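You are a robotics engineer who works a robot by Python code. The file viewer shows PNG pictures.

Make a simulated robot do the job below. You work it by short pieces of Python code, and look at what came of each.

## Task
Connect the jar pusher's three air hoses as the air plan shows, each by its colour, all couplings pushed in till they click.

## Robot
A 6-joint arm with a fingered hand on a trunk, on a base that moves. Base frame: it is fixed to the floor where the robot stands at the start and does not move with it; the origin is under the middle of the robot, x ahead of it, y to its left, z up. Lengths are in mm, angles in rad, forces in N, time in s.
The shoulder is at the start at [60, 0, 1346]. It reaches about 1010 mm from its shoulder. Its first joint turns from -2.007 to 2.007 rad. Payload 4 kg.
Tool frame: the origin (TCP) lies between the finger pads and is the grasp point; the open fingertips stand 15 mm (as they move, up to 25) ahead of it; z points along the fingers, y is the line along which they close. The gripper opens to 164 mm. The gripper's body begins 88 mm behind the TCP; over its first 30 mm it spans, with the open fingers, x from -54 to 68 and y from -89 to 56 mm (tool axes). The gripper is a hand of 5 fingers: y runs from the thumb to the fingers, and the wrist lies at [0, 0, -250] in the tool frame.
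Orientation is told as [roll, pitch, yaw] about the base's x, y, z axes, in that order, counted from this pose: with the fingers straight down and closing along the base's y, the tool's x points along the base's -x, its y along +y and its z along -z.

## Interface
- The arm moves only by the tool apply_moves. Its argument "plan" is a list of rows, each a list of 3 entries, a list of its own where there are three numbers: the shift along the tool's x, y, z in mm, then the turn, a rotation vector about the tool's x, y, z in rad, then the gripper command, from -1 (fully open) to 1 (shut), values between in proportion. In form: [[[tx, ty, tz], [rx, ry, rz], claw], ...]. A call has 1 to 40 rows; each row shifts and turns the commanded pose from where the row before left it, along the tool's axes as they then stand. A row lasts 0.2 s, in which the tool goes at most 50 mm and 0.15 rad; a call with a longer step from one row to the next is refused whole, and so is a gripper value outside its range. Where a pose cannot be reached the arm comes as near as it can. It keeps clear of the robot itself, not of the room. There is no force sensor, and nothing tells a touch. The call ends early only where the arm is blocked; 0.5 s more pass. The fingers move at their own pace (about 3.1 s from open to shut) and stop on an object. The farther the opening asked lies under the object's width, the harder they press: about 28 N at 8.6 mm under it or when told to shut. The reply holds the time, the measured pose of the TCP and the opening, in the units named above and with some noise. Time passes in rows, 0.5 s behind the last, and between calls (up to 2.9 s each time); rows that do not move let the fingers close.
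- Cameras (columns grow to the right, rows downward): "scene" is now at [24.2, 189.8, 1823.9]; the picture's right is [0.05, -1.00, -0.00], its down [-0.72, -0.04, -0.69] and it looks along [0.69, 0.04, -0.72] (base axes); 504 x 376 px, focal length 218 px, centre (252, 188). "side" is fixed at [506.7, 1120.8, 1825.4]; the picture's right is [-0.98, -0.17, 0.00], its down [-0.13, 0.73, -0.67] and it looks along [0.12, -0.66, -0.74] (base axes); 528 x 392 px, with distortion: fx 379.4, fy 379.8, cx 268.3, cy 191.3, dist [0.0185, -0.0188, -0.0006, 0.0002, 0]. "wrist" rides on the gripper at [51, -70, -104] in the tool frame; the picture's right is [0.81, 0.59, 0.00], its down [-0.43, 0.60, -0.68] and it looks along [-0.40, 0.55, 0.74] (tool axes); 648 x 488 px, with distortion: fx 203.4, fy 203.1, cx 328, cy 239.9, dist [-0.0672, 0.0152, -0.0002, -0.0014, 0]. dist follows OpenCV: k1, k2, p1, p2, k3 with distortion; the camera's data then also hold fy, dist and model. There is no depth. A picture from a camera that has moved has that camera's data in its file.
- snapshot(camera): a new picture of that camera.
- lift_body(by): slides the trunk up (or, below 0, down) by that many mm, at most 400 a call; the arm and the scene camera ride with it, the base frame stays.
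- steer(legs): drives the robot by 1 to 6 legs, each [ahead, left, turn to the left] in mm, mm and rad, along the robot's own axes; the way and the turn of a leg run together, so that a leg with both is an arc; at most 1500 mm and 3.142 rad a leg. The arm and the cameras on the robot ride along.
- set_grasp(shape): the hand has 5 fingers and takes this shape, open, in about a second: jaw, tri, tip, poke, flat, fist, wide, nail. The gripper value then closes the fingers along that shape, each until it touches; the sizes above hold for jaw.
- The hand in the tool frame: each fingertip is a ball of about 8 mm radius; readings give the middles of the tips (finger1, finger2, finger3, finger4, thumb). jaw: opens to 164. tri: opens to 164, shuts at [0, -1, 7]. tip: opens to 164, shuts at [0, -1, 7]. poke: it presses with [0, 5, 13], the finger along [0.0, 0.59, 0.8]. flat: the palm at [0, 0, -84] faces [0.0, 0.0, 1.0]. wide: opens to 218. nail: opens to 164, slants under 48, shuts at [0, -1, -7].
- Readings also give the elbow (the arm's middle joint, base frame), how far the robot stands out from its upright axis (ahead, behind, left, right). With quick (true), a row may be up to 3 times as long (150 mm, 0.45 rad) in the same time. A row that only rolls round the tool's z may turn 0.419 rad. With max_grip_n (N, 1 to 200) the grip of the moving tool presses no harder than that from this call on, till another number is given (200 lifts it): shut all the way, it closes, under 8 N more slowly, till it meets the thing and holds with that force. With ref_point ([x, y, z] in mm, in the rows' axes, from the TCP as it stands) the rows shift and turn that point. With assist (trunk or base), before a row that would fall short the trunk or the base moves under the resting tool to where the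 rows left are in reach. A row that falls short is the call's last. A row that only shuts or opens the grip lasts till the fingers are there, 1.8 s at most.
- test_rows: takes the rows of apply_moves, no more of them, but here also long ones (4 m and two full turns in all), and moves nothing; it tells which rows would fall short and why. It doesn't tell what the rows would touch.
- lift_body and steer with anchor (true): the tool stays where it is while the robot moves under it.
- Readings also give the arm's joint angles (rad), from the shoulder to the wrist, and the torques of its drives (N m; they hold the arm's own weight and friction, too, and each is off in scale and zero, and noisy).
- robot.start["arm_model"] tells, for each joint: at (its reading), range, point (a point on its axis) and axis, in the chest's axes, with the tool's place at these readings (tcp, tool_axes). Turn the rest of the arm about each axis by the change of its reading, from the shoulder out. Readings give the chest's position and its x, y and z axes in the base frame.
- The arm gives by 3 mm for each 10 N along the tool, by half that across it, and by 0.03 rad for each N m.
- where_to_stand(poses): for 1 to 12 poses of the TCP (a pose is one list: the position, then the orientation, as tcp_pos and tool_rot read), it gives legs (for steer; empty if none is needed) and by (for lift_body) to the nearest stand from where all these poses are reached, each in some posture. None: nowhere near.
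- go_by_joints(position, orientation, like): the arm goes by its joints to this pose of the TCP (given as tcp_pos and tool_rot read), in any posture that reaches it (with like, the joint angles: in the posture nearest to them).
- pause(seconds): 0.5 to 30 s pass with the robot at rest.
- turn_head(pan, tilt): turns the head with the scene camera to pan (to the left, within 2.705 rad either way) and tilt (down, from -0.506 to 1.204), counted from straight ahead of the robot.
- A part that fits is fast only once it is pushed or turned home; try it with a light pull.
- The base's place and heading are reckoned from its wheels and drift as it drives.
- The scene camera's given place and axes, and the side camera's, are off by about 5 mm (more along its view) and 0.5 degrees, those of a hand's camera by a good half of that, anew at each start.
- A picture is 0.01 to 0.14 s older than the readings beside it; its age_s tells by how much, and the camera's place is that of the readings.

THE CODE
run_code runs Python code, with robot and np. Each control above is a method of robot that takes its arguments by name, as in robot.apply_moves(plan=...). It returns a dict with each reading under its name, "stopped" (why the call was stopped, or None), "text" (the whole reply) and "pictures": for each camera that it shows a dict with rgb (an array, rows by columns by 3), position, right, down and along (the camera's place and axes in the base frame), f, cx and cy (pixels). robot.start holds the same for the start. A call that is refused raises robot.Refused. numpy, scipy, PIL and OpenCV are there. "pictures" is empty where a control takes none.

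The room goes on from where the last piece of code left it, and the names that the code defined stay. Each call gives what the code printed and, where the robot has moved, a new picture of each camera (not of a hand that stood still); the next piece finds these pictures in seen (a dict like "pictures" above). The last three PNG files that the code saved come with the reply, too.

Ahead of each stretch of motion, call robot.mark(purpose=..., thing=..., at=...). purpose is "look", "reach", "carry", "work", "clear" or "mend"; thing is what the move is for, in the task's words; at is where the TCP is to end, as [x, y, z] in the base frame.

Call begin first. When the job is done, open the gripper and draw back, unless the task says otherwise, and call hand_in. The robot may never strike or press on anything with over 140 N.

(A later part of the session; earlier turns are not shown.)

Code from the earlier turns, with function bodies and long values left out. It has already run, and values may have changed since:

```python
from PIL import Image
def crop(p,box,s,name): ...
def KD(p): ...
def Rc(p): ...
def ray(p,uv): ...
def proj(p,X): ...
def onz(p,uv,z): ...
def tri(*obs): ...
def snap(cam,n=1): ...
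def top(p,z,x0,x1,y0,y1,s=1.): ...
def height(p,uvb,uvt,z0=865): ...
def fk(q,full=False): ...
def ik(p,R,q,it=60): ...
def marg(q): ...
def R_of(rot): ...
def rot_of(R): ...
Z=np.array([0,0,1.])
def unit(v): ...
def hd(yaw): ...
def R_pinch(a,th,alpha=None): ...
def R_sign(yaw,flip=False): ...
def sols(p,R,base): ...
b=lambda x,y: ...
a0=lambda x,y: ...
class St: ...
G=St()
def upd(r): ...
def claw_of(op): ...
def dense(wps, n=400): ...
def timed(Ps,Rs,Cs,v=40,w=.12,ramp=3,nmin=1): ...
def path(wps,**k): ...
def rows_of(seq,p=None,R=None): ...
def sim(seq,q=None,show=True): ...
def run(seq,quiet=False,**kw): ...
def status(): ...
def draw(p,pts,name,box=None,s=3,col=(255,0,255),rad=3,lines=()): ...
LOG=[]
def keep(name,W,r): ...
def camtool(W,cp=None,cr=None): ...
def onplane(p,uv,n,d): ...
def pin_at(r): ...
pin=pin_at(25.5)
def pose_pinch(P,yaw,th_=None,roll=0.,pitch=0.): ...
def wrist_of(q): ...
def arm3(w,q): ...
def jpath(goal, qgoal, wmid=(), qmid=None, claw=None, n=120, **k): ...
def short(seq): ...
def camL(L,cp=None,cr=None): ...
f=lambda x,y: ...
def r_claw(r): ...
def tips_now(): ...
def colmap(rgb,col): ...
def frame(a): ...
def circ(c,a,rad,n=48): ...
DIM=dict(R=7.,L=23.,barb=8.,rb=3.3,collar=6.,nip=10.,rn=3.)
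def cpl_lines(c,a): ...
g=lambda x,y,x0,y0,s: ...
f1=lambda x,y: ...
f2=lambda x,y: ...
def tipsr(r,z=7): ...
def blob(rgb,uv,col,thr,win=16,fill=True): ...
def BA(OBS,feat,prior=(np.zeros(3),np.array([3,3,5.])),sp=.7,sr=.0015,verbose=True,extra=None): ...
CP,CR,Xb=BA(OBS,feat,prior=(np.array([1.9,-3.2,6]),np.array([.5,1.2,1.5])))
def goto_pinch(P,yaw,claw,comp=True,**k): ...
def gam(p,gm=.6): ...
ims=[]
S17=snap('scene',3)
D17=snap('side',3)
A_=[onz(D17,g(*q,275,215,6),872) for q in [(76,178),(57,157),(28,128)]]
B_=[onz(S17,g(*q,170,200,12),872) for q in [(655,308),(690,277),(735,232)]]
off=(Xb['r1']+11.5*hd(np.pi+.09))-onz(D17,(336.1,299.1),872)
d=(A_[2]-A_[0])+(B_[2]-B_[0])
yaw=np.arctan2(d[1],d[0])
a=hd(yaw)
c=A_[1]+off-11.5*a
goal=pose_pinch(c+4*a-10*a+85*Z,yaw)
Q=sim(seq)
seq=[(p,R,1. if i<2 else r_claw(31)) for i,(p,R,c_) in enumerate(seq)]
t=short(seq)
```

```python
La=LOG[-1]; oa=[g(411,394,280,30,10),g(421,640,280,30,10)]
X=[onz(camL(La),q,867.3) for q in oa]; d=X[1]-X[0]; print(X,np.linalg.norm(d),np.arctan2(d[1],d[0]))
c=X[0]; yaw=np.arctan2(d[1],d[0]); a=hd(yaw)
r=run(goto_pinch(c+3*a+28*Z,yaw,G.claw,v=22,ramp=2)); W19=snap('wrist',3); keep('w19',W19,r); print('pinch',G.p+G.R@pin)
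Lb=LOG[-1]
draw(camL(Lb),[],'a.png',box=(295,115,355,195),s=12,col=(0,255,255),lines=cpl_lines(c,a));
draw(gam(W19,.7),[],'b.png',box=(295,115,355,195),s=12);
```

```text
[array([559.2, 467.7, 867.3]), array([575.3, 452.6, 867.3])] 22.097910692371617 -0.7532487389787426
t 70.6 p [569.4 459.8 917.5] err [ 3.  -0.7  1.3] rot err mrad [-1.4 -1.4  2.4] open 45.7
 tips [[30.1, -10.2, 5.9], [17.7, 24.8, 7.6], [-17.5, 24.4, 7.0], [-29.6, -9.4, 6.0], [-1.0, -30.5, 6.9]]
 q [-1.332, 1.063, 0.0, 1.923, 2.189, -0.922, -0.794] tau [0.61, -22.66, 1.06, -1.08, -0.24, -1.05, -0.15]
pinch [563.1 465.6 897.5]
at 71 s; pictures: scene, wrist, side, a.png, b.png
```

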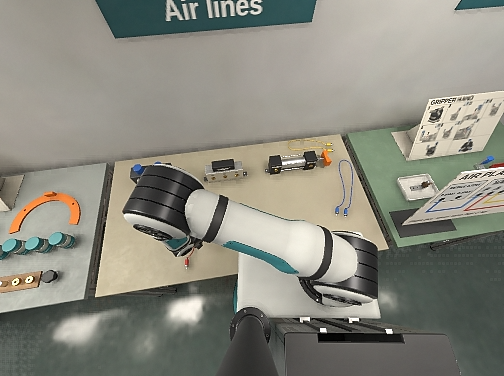

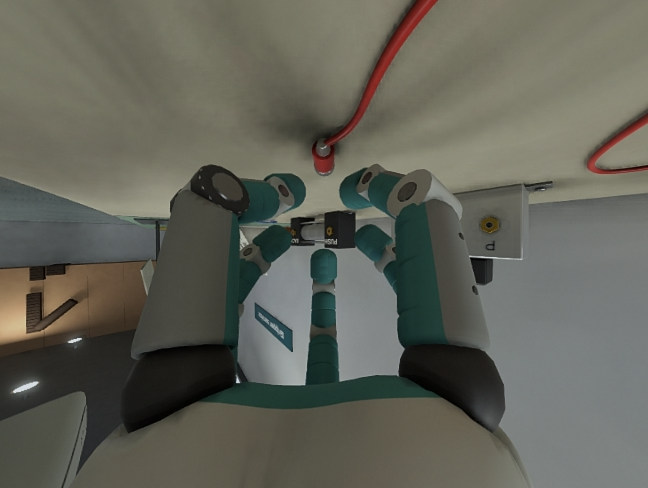

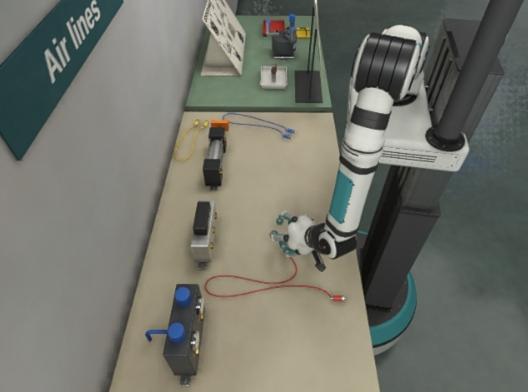

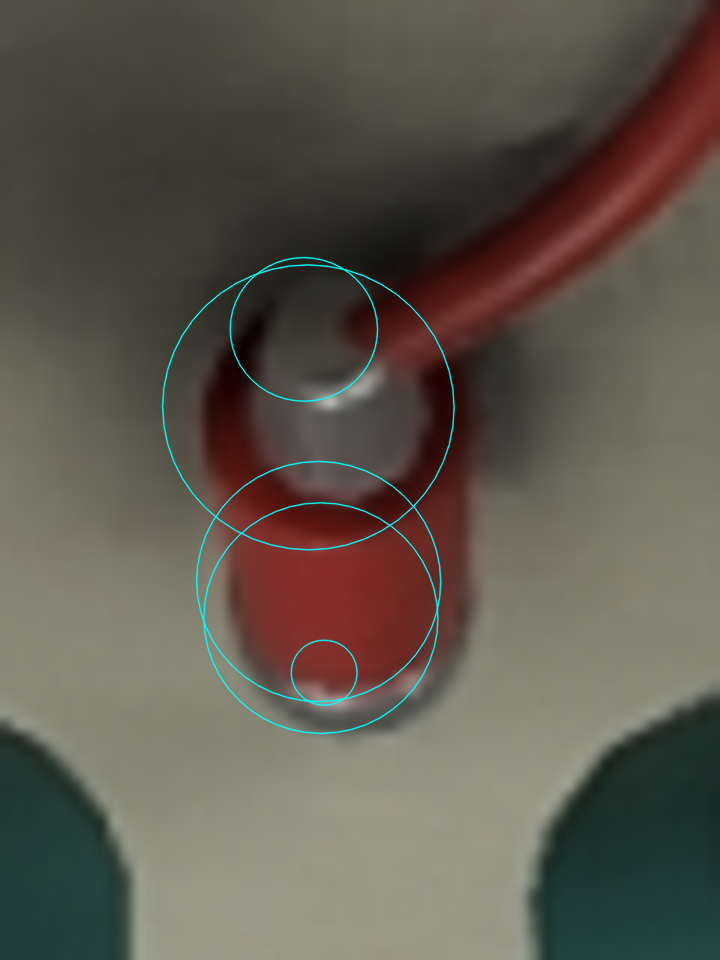

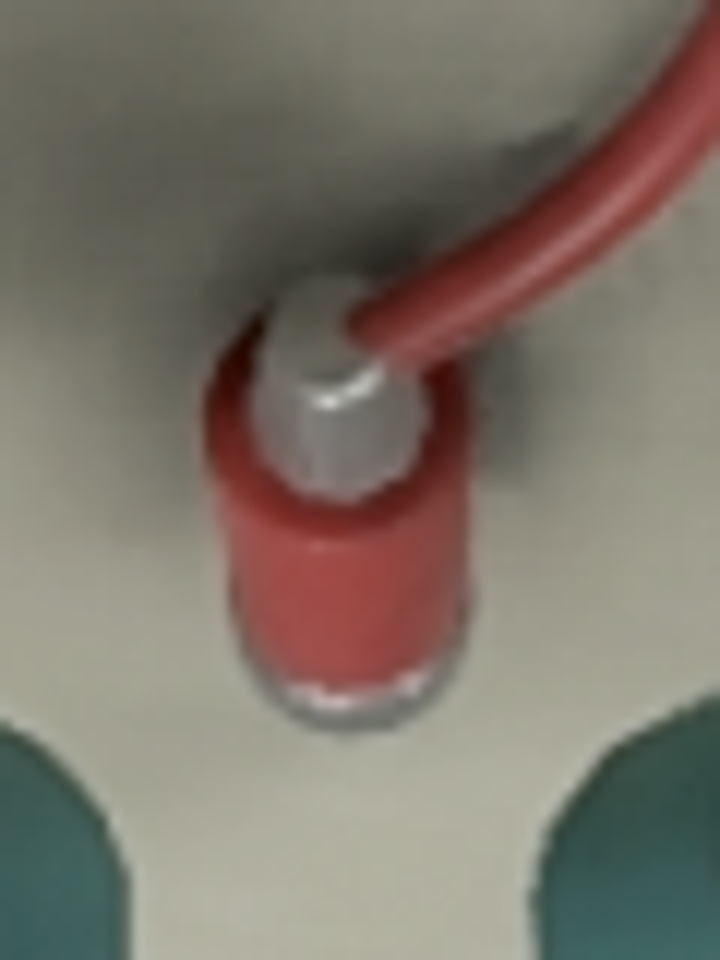

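```python
DIM['R']=6.7; DIM['L']=22.5; DIM['rb']=2.9
ob=g(339,413,295,115,12)
print(tri((camL(La),oa[0]),(camL(Lb),ob)))
c=onz(camL(Lb),ob,867.2); print(c)
Pg=c+3*a
r=run(goto_pinch(Pg+3.5*Z,yaw,G.claw,v=9,ramp=1)); W20=snap('wrist',3); keep('w20',W20,r); print('pinch',G.p+G.R@pin, 'want',Pg)
cam=camL(LOG[-1]); T=G.p+G.tips@G.R.T
draw(gam(cam),[],'a.png',box=(260,150,390,250),s=9,col=(0,255,255),lines=cpl_lines(c,a)[:3]+[circ(t,t-cam['position'],8) for t in T]);
```

```text
(array([559.1, 468.9, 868.1]), array([0.7, 0.7]))
[560.9 468.1 867.2]
t 71.8 p [567.  460.6 891.3] err [ 0.6 -0.2  1.9] rot err mrad [-0.2 -0.9  1. ] open 45.7
 tips [[29.3, -8.7, 6.2], [17.7, 24.8, 7.6], [-17.5, 24.4, 7.0], [-29.6, -9.4, 6.0], [-0.4, -29.8, 6.0]]
 q [-1.333, 1.138, 0.0, 1.871, 2.176, -0.908, -0.773] tau [0.35, -22.03, 1.34, -1.01, -0.19, -0.39, -0.21]
pinch [560.7 466.5 871.3] want [563.1 466.1 867.2]
at 73 s; pictures: scene, wrist, side, a.png
```

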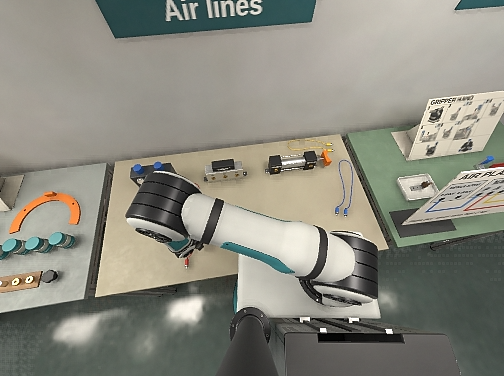

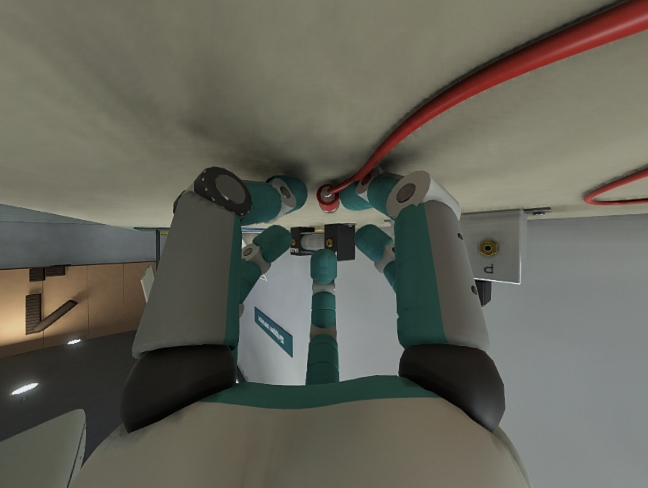

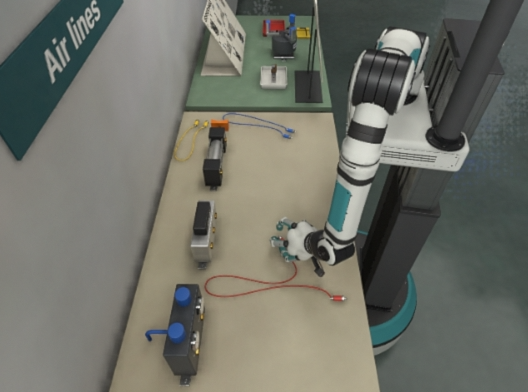

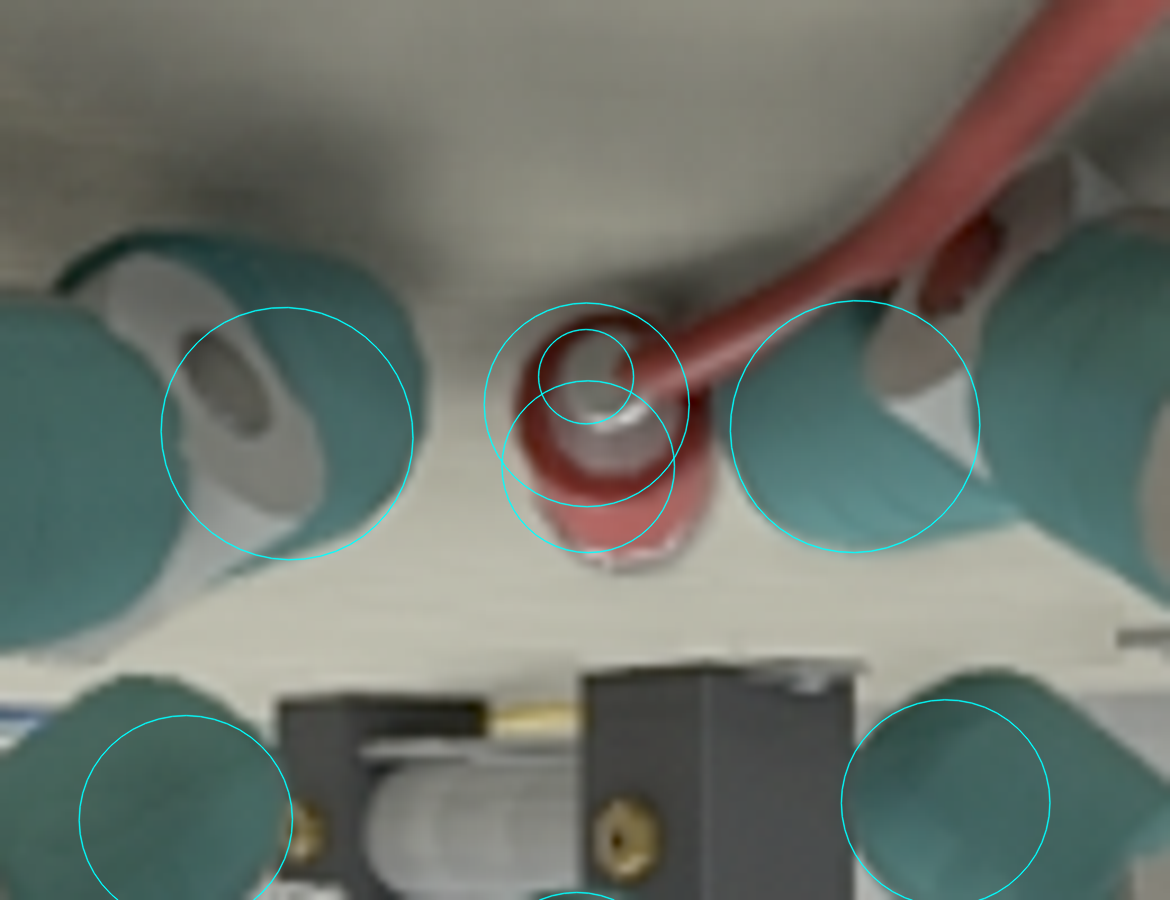

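```python
right=np.cross(Z,a); p0=G.pc+2.2*a+2.2*right
seq=[(p0-1.0*Z,G.Rc,G.claw),(p0-3.5*Z,G.Rc,r_claw(27)),(p0-6*Z,G.Rc,r_claw(23.5)),(p0-7.5*Z,G.Rc,r_claw(20.5)),(p0-8*Z,G.Rc,r_claw(18))]
r=run(seq); W21=snap('wrist',3); keep('w21',W21,r); print('pinch',G.p+G.R@pin)
cam=camL(LOG[-1]); T=G.p+G.tips@G.R.T
draw(gam(cam),[],'a.png',box=(280,165,370,250),s=12,col=(0,255,255),lines=[circ(t,t-cam['position'],8) for t in T]);
```

```text
t 77.8 p [570.7 461.3 882.6] err [1.2 0.4 1.2] rot err mrad [ 1.7 -1.5  1. ] open 22.6
 tips [[11.6, -3.0, 2.7], [10.1, 14.0, 6.2], [-10.1, 14.0, 6.8], [-16.6, -6.9, 6.3], [-0.3, -18.0, 6.3]]
 q [-1.328, 1.159, 0.0, 1.85, 2.169, -0.906, -0.771] tau [1.23, -21.44, 1.06, -0.9, -0.28, -0.96, -0.12]
pinch [564.4 467.2 862.6]
at 79 s; pictures: scene, wrist, side, a.png
```

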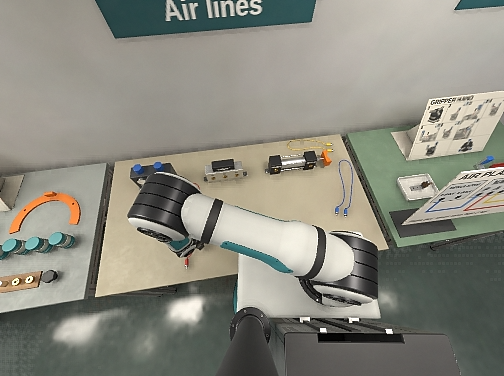

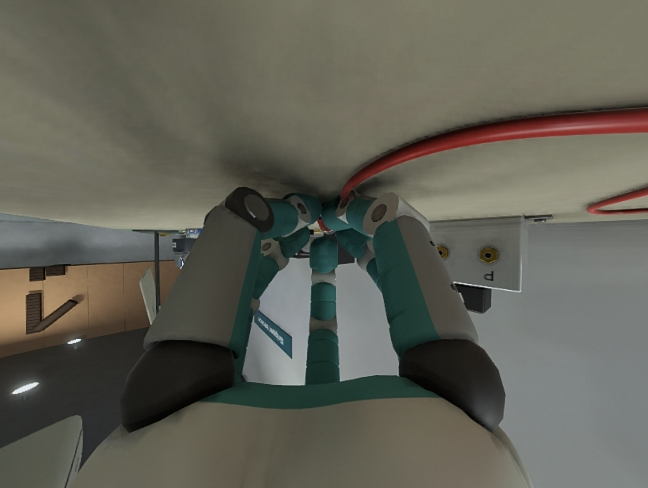

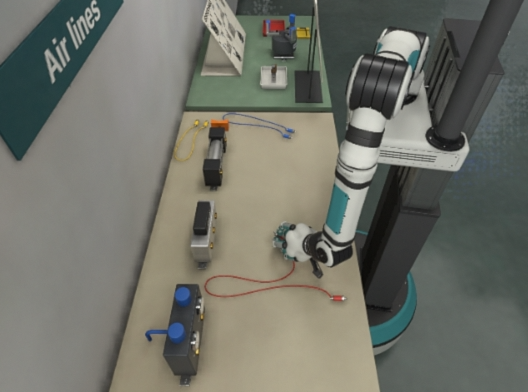

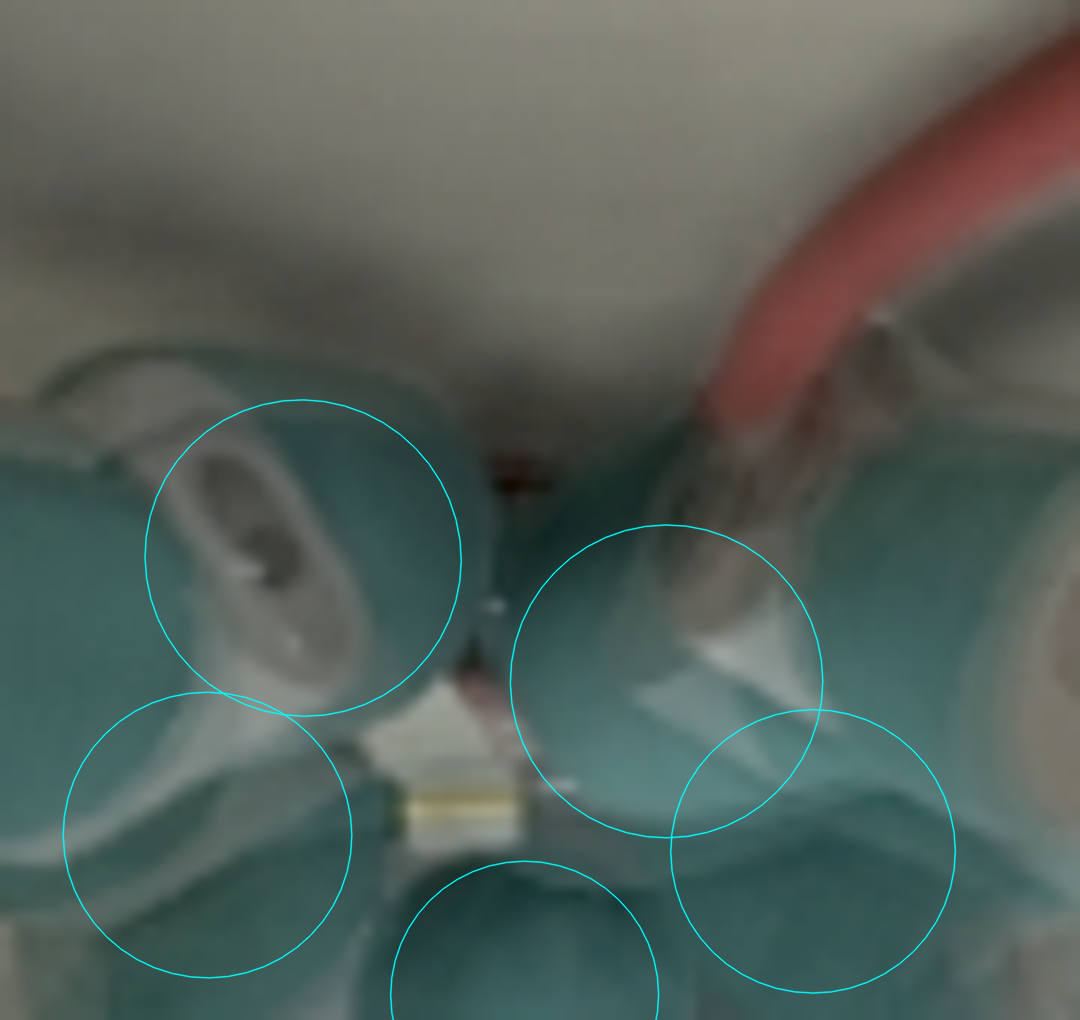

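```python
D21=snap('side',3); W22=snap('wrist',2)
r=robot.snapshot(camera='side'); print(r['text'][:200])
draw(D21,[],'a.png',box=(262,212,332,282),s=14);
draw(gam(W22,.5),[],'b.png',box=(280,165,370,250),s=12);
draw(gam(W20,.6),[],'c.png',box=(260,150,390,250),s=9);
```

```text
taken
at 79 s; pictures: a.png, b.png, c.png
```

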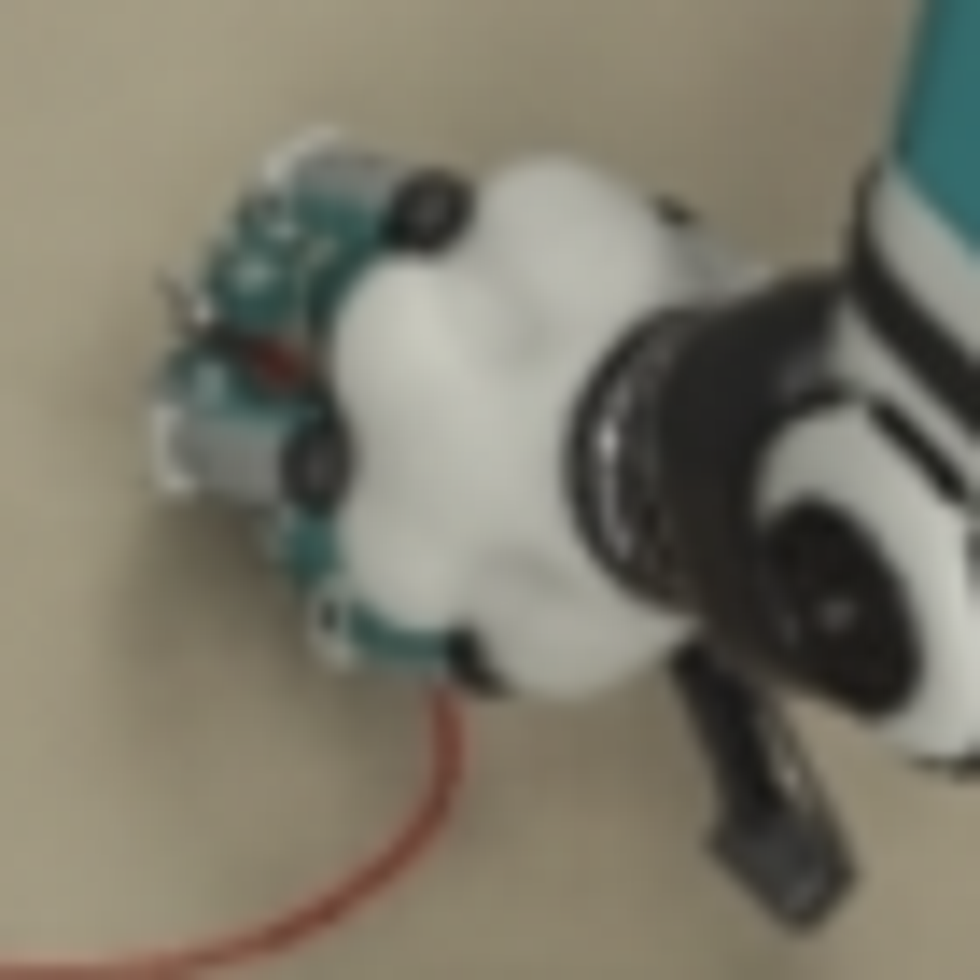

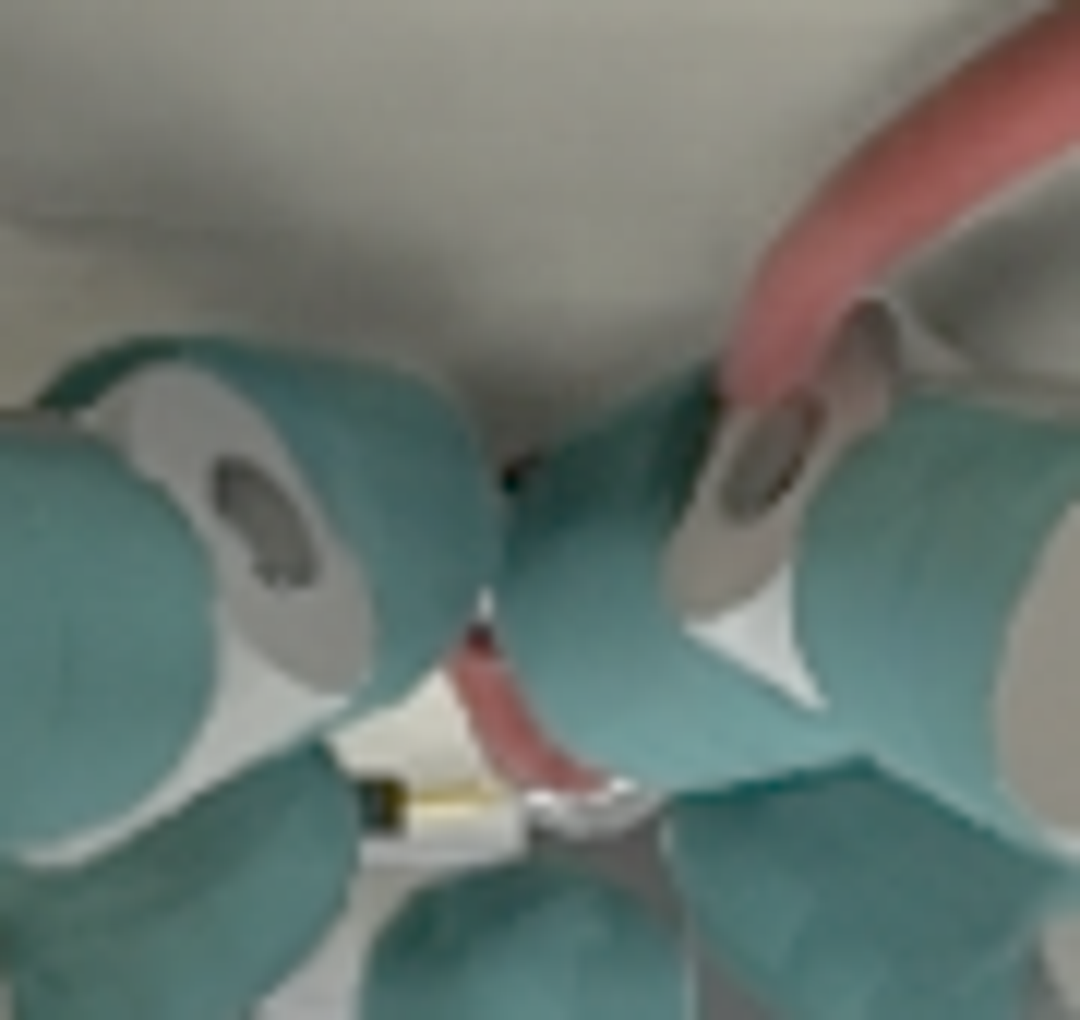

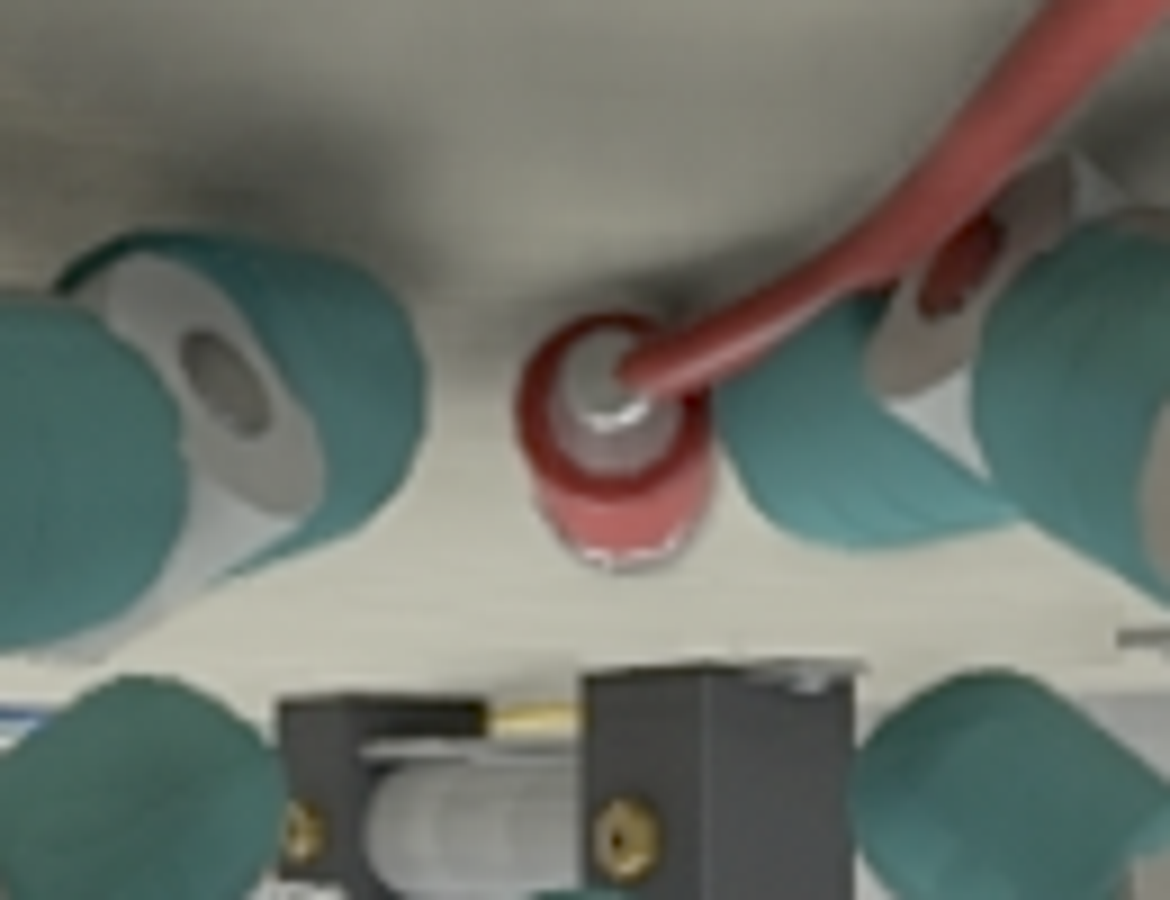

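```python
th=np.radians(40)
p,R=pose_pinch(Pg+8*a+32*Z,yaw)
seq=[(G.pc+5*Z,G.Rc,r_claw(22))]
G0=(G.pc.copy(),G.Rc.copy(),G.claw); G.pc,G.claw=seq[0][0],seq[0][2]
rest=path([(p,R,r_claw(31))],v=12,w=.05,ramp=1); G.pc,G.Rc,G.claw=G0
seq+= [(pp,RR,r_claw(31)) for pp,RR,cc in rest]
r=run(seq)
for i in range(3):
    W23=snap('wrist',1)
keep('w23',W23,r); print('pinch',G.p+G.R@pin)
draw(gam(W23,.7),[],'a.png',box=(285,110,375,210),s=10);
```

```text
t 80.6 p [578.5 454.7 918.2] err [1.3 1.8 0.4] rot err mrad [-5.5 -3.   0.9] open 46.5
 tips [[30.0, -9.9, 6.3], [18.1, 25.2, 6.3], [-18.5, 25.6, 7.5], [-30.0, -9.9, 7.4], [0.2, -30.8, 7.5]]
 q [-1.253, 0.984, 0.0, 2.007, 2.149, -0.775, -0.824] tau [0.19, -22.13, 0.7, -1.01, -0.04, -1.14, -0.16]
pinch [570.3 462.3 899.5]
at 82 s; pictures: scene, wrist, side, a.png
```

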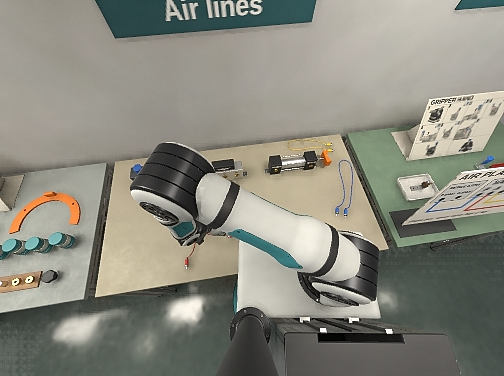

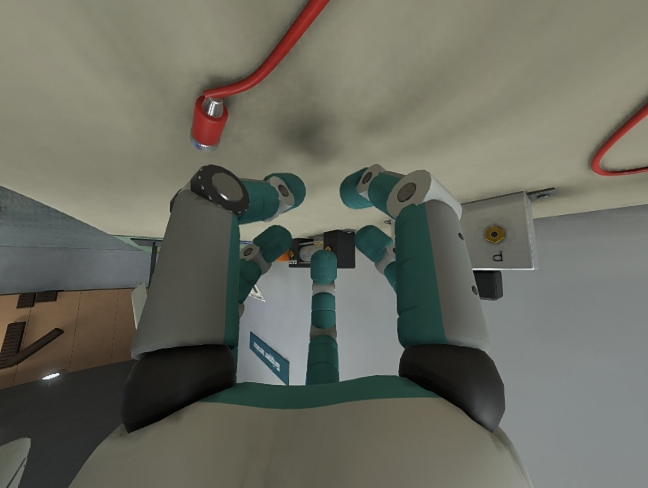

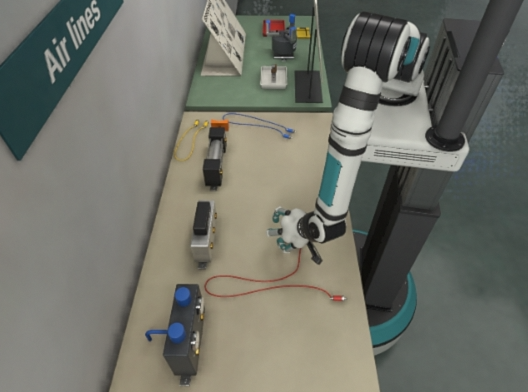

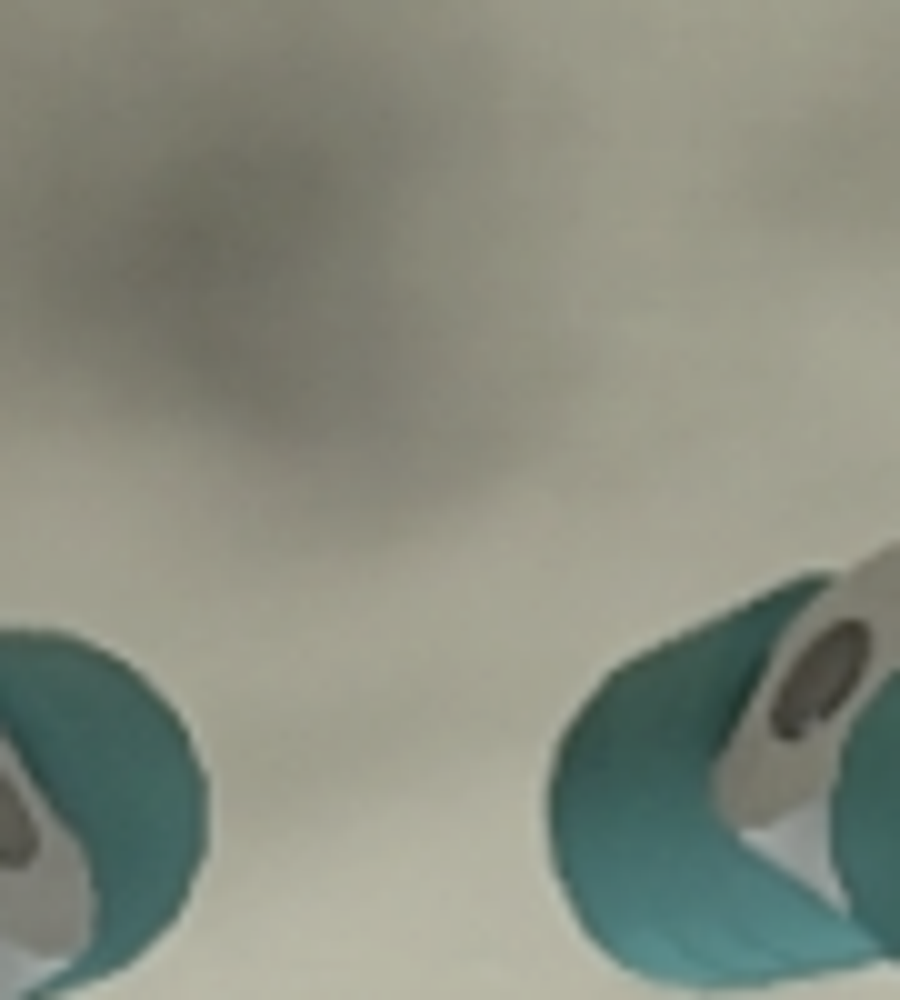

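```python
ims=[]
for i in range(8):
    w=snap('wrist',1); ims.append(draw(w,[],None,box=(100,40,400,200),s=1))
Image.fromarray(np.vstack([np.hstack(ims[:4]),np.hstack(ims[4:])])).save('a.png')
```

```text
at 86 s; pictures: a.png
```

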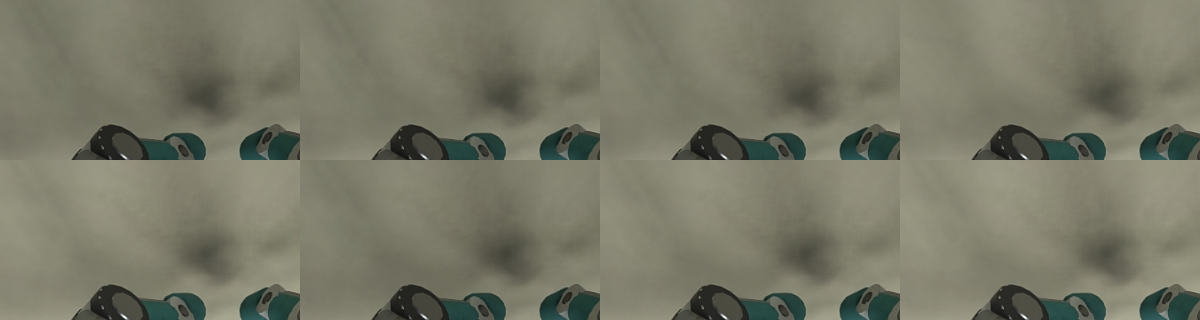

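```python
w=snap('wrist',1); d=snap('side',1); s=snap('scene',1)
draw(w,[],'a.png',s=1); draw(d,[],'b.png',box=(180,170,400,340),s=5); draw(s,[],'c.png',box=(130,150,330,300),s=4);
```

```text
at 86 s; pictures: a.png, b.png, c.png
```

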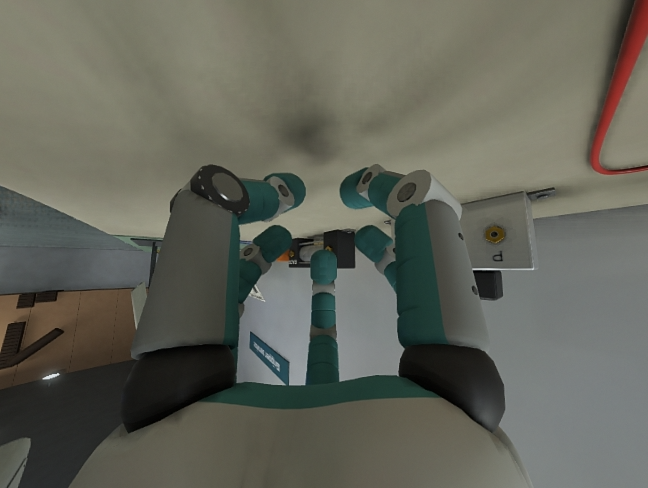

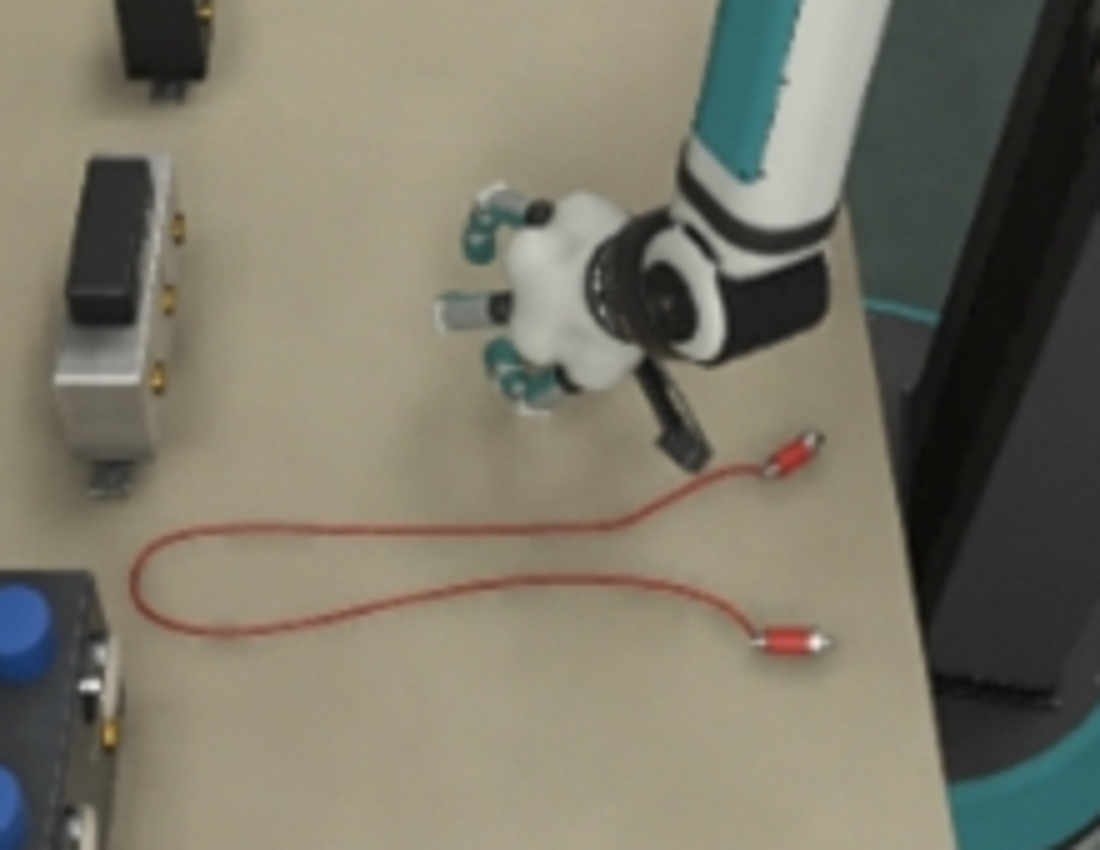

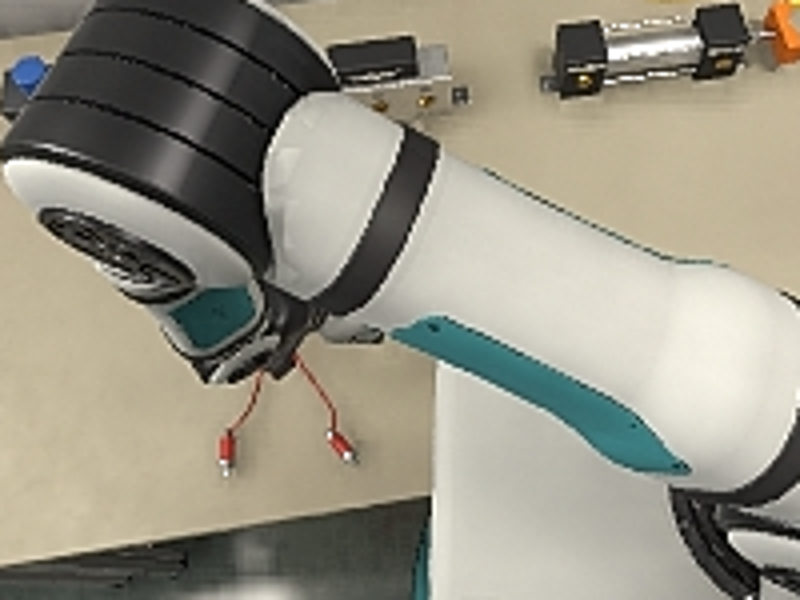

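```python
D23=snap('side',3)
sd=blob(D23['rgb'],(337.5,298),'red',.2,win=8); print(sd)
yaw=np.pi+.09; a=hd(yaw); c=onz(D23,sd,872)+off-11.5*a; print(c)
goal=pose_pinch(c-8*a+85*Z,yaw)
with np.printoptions(precision=2): print(sols(*goal,G.cp))
w0=G.pc-250*G.Rc[:,2]
seq=jpath(goal,[-1.05,.9,1.8,-2.4,-1.05,-.3],wmid=[(505,615,1170)],v=48,w=.148)
Q=sim(seq)
for i,((p,R,c_),q) in enumerate(zip(seq,Q[1:])):
    if i%4==0: print(i,p,'cam',p+R@CP,q.round(2).tolist())
t=short(seq); print(t)
if t.startswith('every'):
    robot.mark(purpose='mend',thing='red hose, taking its other coupling',at=pose_pinch(c+7*a,yaw)[0].tolist())
    r=run(seq); W24=snap('wrist',2); keep('w24',W24,r); print('pinch',G.p+G.R@pin)
    draw(camL(LOG[-1]),[],'a.png',box=(280,50,370,150),s=10,col=(0,255,255),lines=cpl_lines(c,a));
```

```text
[336.9 297.8]
[413.7 618.9 867.1]
[array([-1.09,  0.97,  1.73,  0.7 ,  1.  ,  2.96]), array([-1.09,  0.97,  1.73, -2.44, -1.  , -0.19])]
rows 31 end q [-1.09  0.96  1.73 -2.44 -1.   -0.19] min margins [0.7  1.19 0.56 0.42 0.42 2.18] max step [0.01 0.01 0.02 0.17 0.01 0.02]
0 [583.3 458.7 920.3] cam [488.3 544.2 939.2] [-1.25, 0.98, 2.01, 2.1, -0.77, -0.81]
4 [645.2 550.3 957.8] cam [520.9 584.8 963.8] [-1.25, 0.94, 2.0, 1.59, -0.79, -0.74]
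8 [ 665.1  681.5 1014. ] cam [542.  646.2 997.2] [-1.24, 0.9, 1.97, 0.95, -0.83, -0.65]
12 [ 616.9  793.1 1064.3] cam [ 535.   700.9 1026. ] [-1.22, 0.88, 1.94, 0.3, -0.86, -0.56]
16 [ 521.1  848.  1085.8] cam [ 507.2  728.7 1038.3] [-1.2, 0.88, 1.9, -0.36, -0.89, -0.47]
20 [ 422.3  828.8 1069.4] cam [ 480.9  720.4 1030.7] [-1.17, 0.9, 1.86, -1.02, -0.93, -0.38]
24 [ 372.2  746.1 1027. ] cam [ 483.8  682.7 1012.2] [-1.14, 0.92, 1.8, -1.69, -0.96, -0.29]
28 [396.7 639.9 979.3] cam [525.1 636.8 993.4] [-1.1, 0.96, 1.74, -2.31, -0.99, -0.2]
every row is in reach
t 93.5 p [411.8 618.8 970.5] err [ 1.4  0.2 -0.3] rot err mrad [ 4.9 -2.7 -2.7] open 46.5
 tips [[30.1, -9.6, 7.0], [18.1, 25.2, 6.3], [-18.5, 25.6, 7.5], [-30.0, -9.9, 7.4], [0.2, -30.8, 7.5]]
 q [-1.091, 0.958, 0.0, 1.738, -2.438, -0.991, -0.187] tau [0.28, -24.67, 0.95, -3.44, 0.36, -0.81, -0.17]
pinch [423.1 619.9 951.9]
at 94 s; pictures: scene, wrist, side, a.png
```

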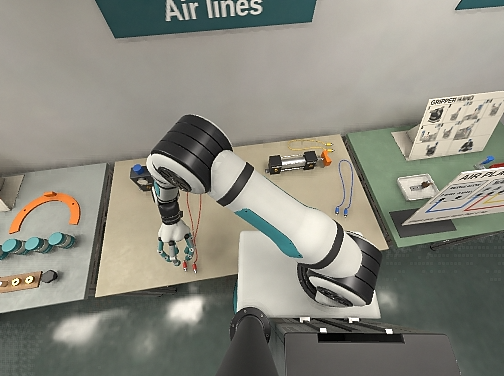

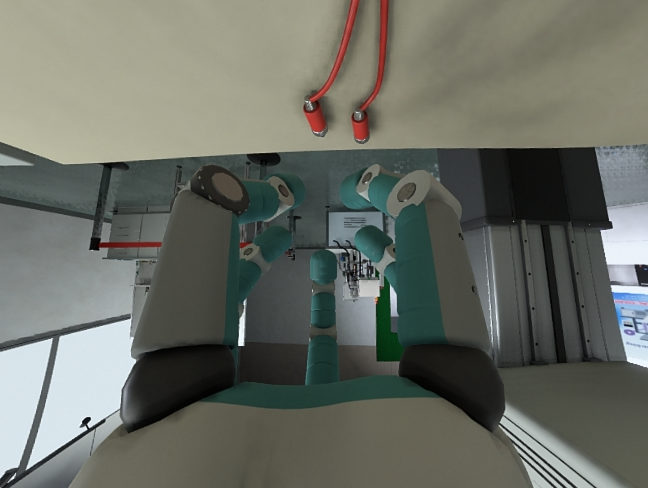

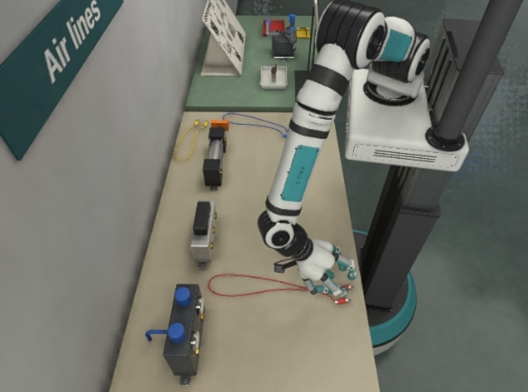

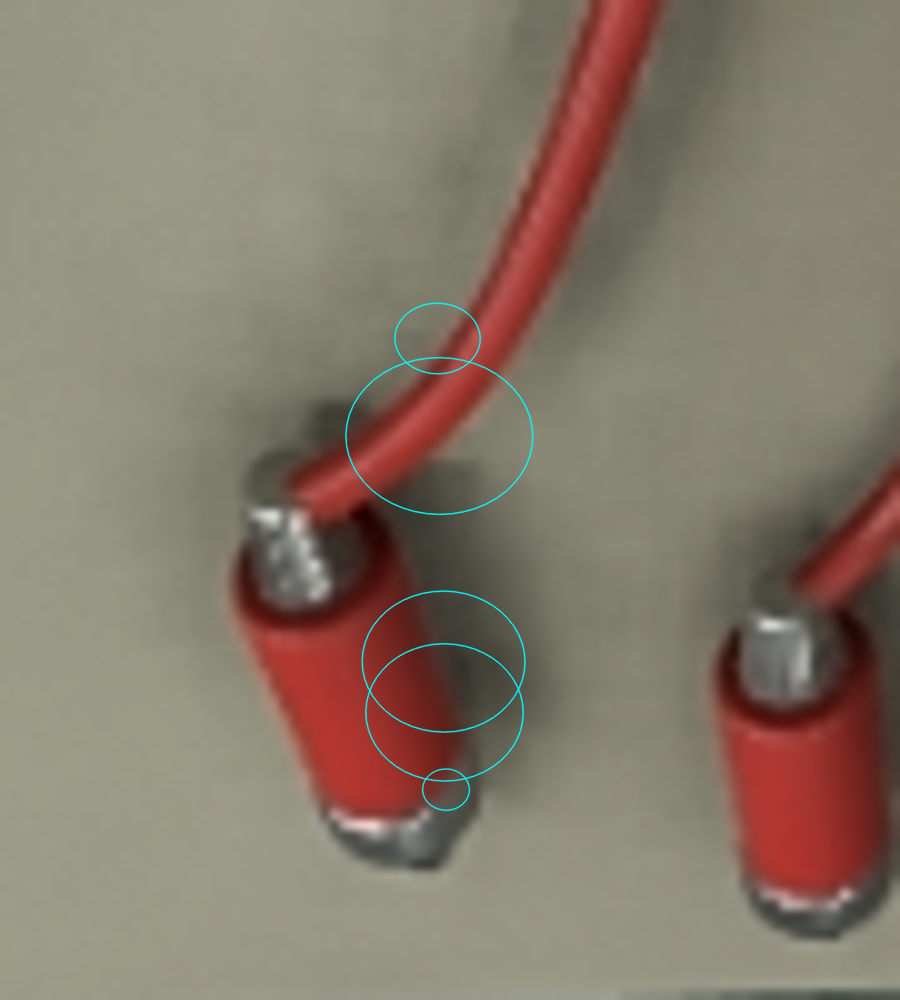

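```python
W25=snap('wrist',2); keep('w25',W25,r); La=LOG[-1]
draw(gam(W25,.8),[],'a.png',box=(290,80,380,150),s=13);
```

```text
at 94 s; pictures: a.png
```

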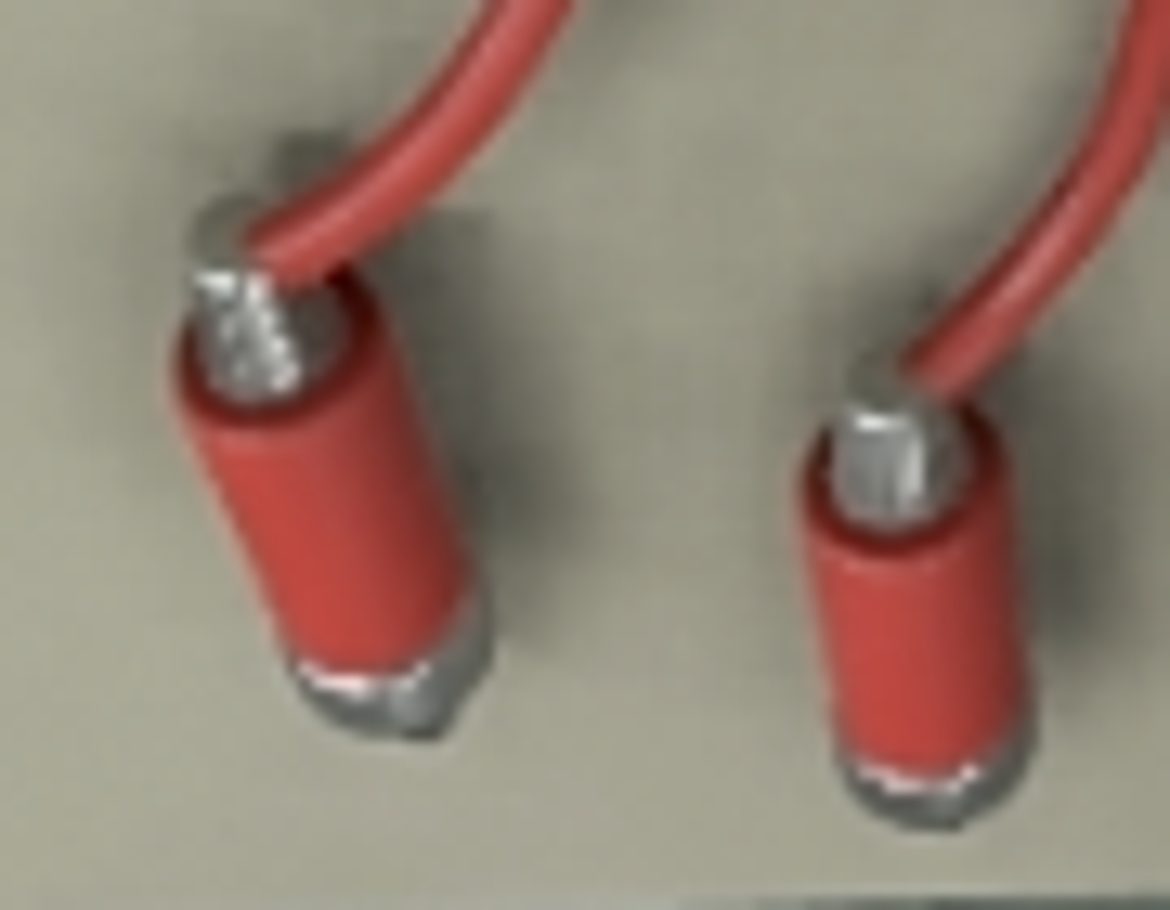

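```python
ZAX=867.3
def lying(L,uv_rear,uv_front,z=None):
    z=ZAX if z is None else z
    X=[onz(camL(L),q,z) for q in (uv_rear,uv_front)]; d=X[1]-X[0]; y=np.arctan2(d[1],d[0])
    print('rear',X[0],'len %.1f yaw %.3f'%(np.linalg.norm(d),y)); return X[0],y
oa=[g(903,462,290,80,13),g(932,705,290,80,13)]
c,yaw=lying(La,*oa); a=hd(yaw)
seq=goto_pinch(c+7*a+28*Z,yaw,G.claw,v=22,ramp=2); sim(seq)
r=run(seq); W26=snap('wrist',2); keep('w26',W26,r); print('pinch',G.p+G.R@pin); Lb=LOG[-1]
Image.fromarray(np.hstack([draw(gam(camL(Lb),.7),[],None,box=(298,125,348,200),s=12,col=(0,255,255),lines=ll) for ll in (cpl_lines(c,a),[])])).save('a.png')
```

```text
rear [395.1 588.3 867.3] len 24.6 yaw -2.815
rows 6 end q [-1.17  1.08  1.71 -2.52 -0.96 -0.32] min margins [0.79 1.27 0.83 0.35 0.42 2.69] max step [0.02 0.03 0.01 0.02 0.01 0.03]
t 95.2 p [377.1 582.9 914.7] err [0.7 0.6 0.5] rot err mrad [-2.7 -2.2 -4.9] open 46.5
 tips [[30.1, -9.6, 7.0], [18.1, 25.2, 6.3], [-18.5, 25.6, 7.5], [-30.0, -9.9, 7.4], [0.2, -30.8, 7.5]]
 q [-1.168, 1.077, 0.0, 1.714, -2.519, -0.958, -0.309] tau [0.02, -24.37, 0.56, -3.16, 0.3, -0.96, -0.11]
pinch [387.9 586.4 896.1]
at 95 s; pictures: scene, wrist, side, a.png
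```

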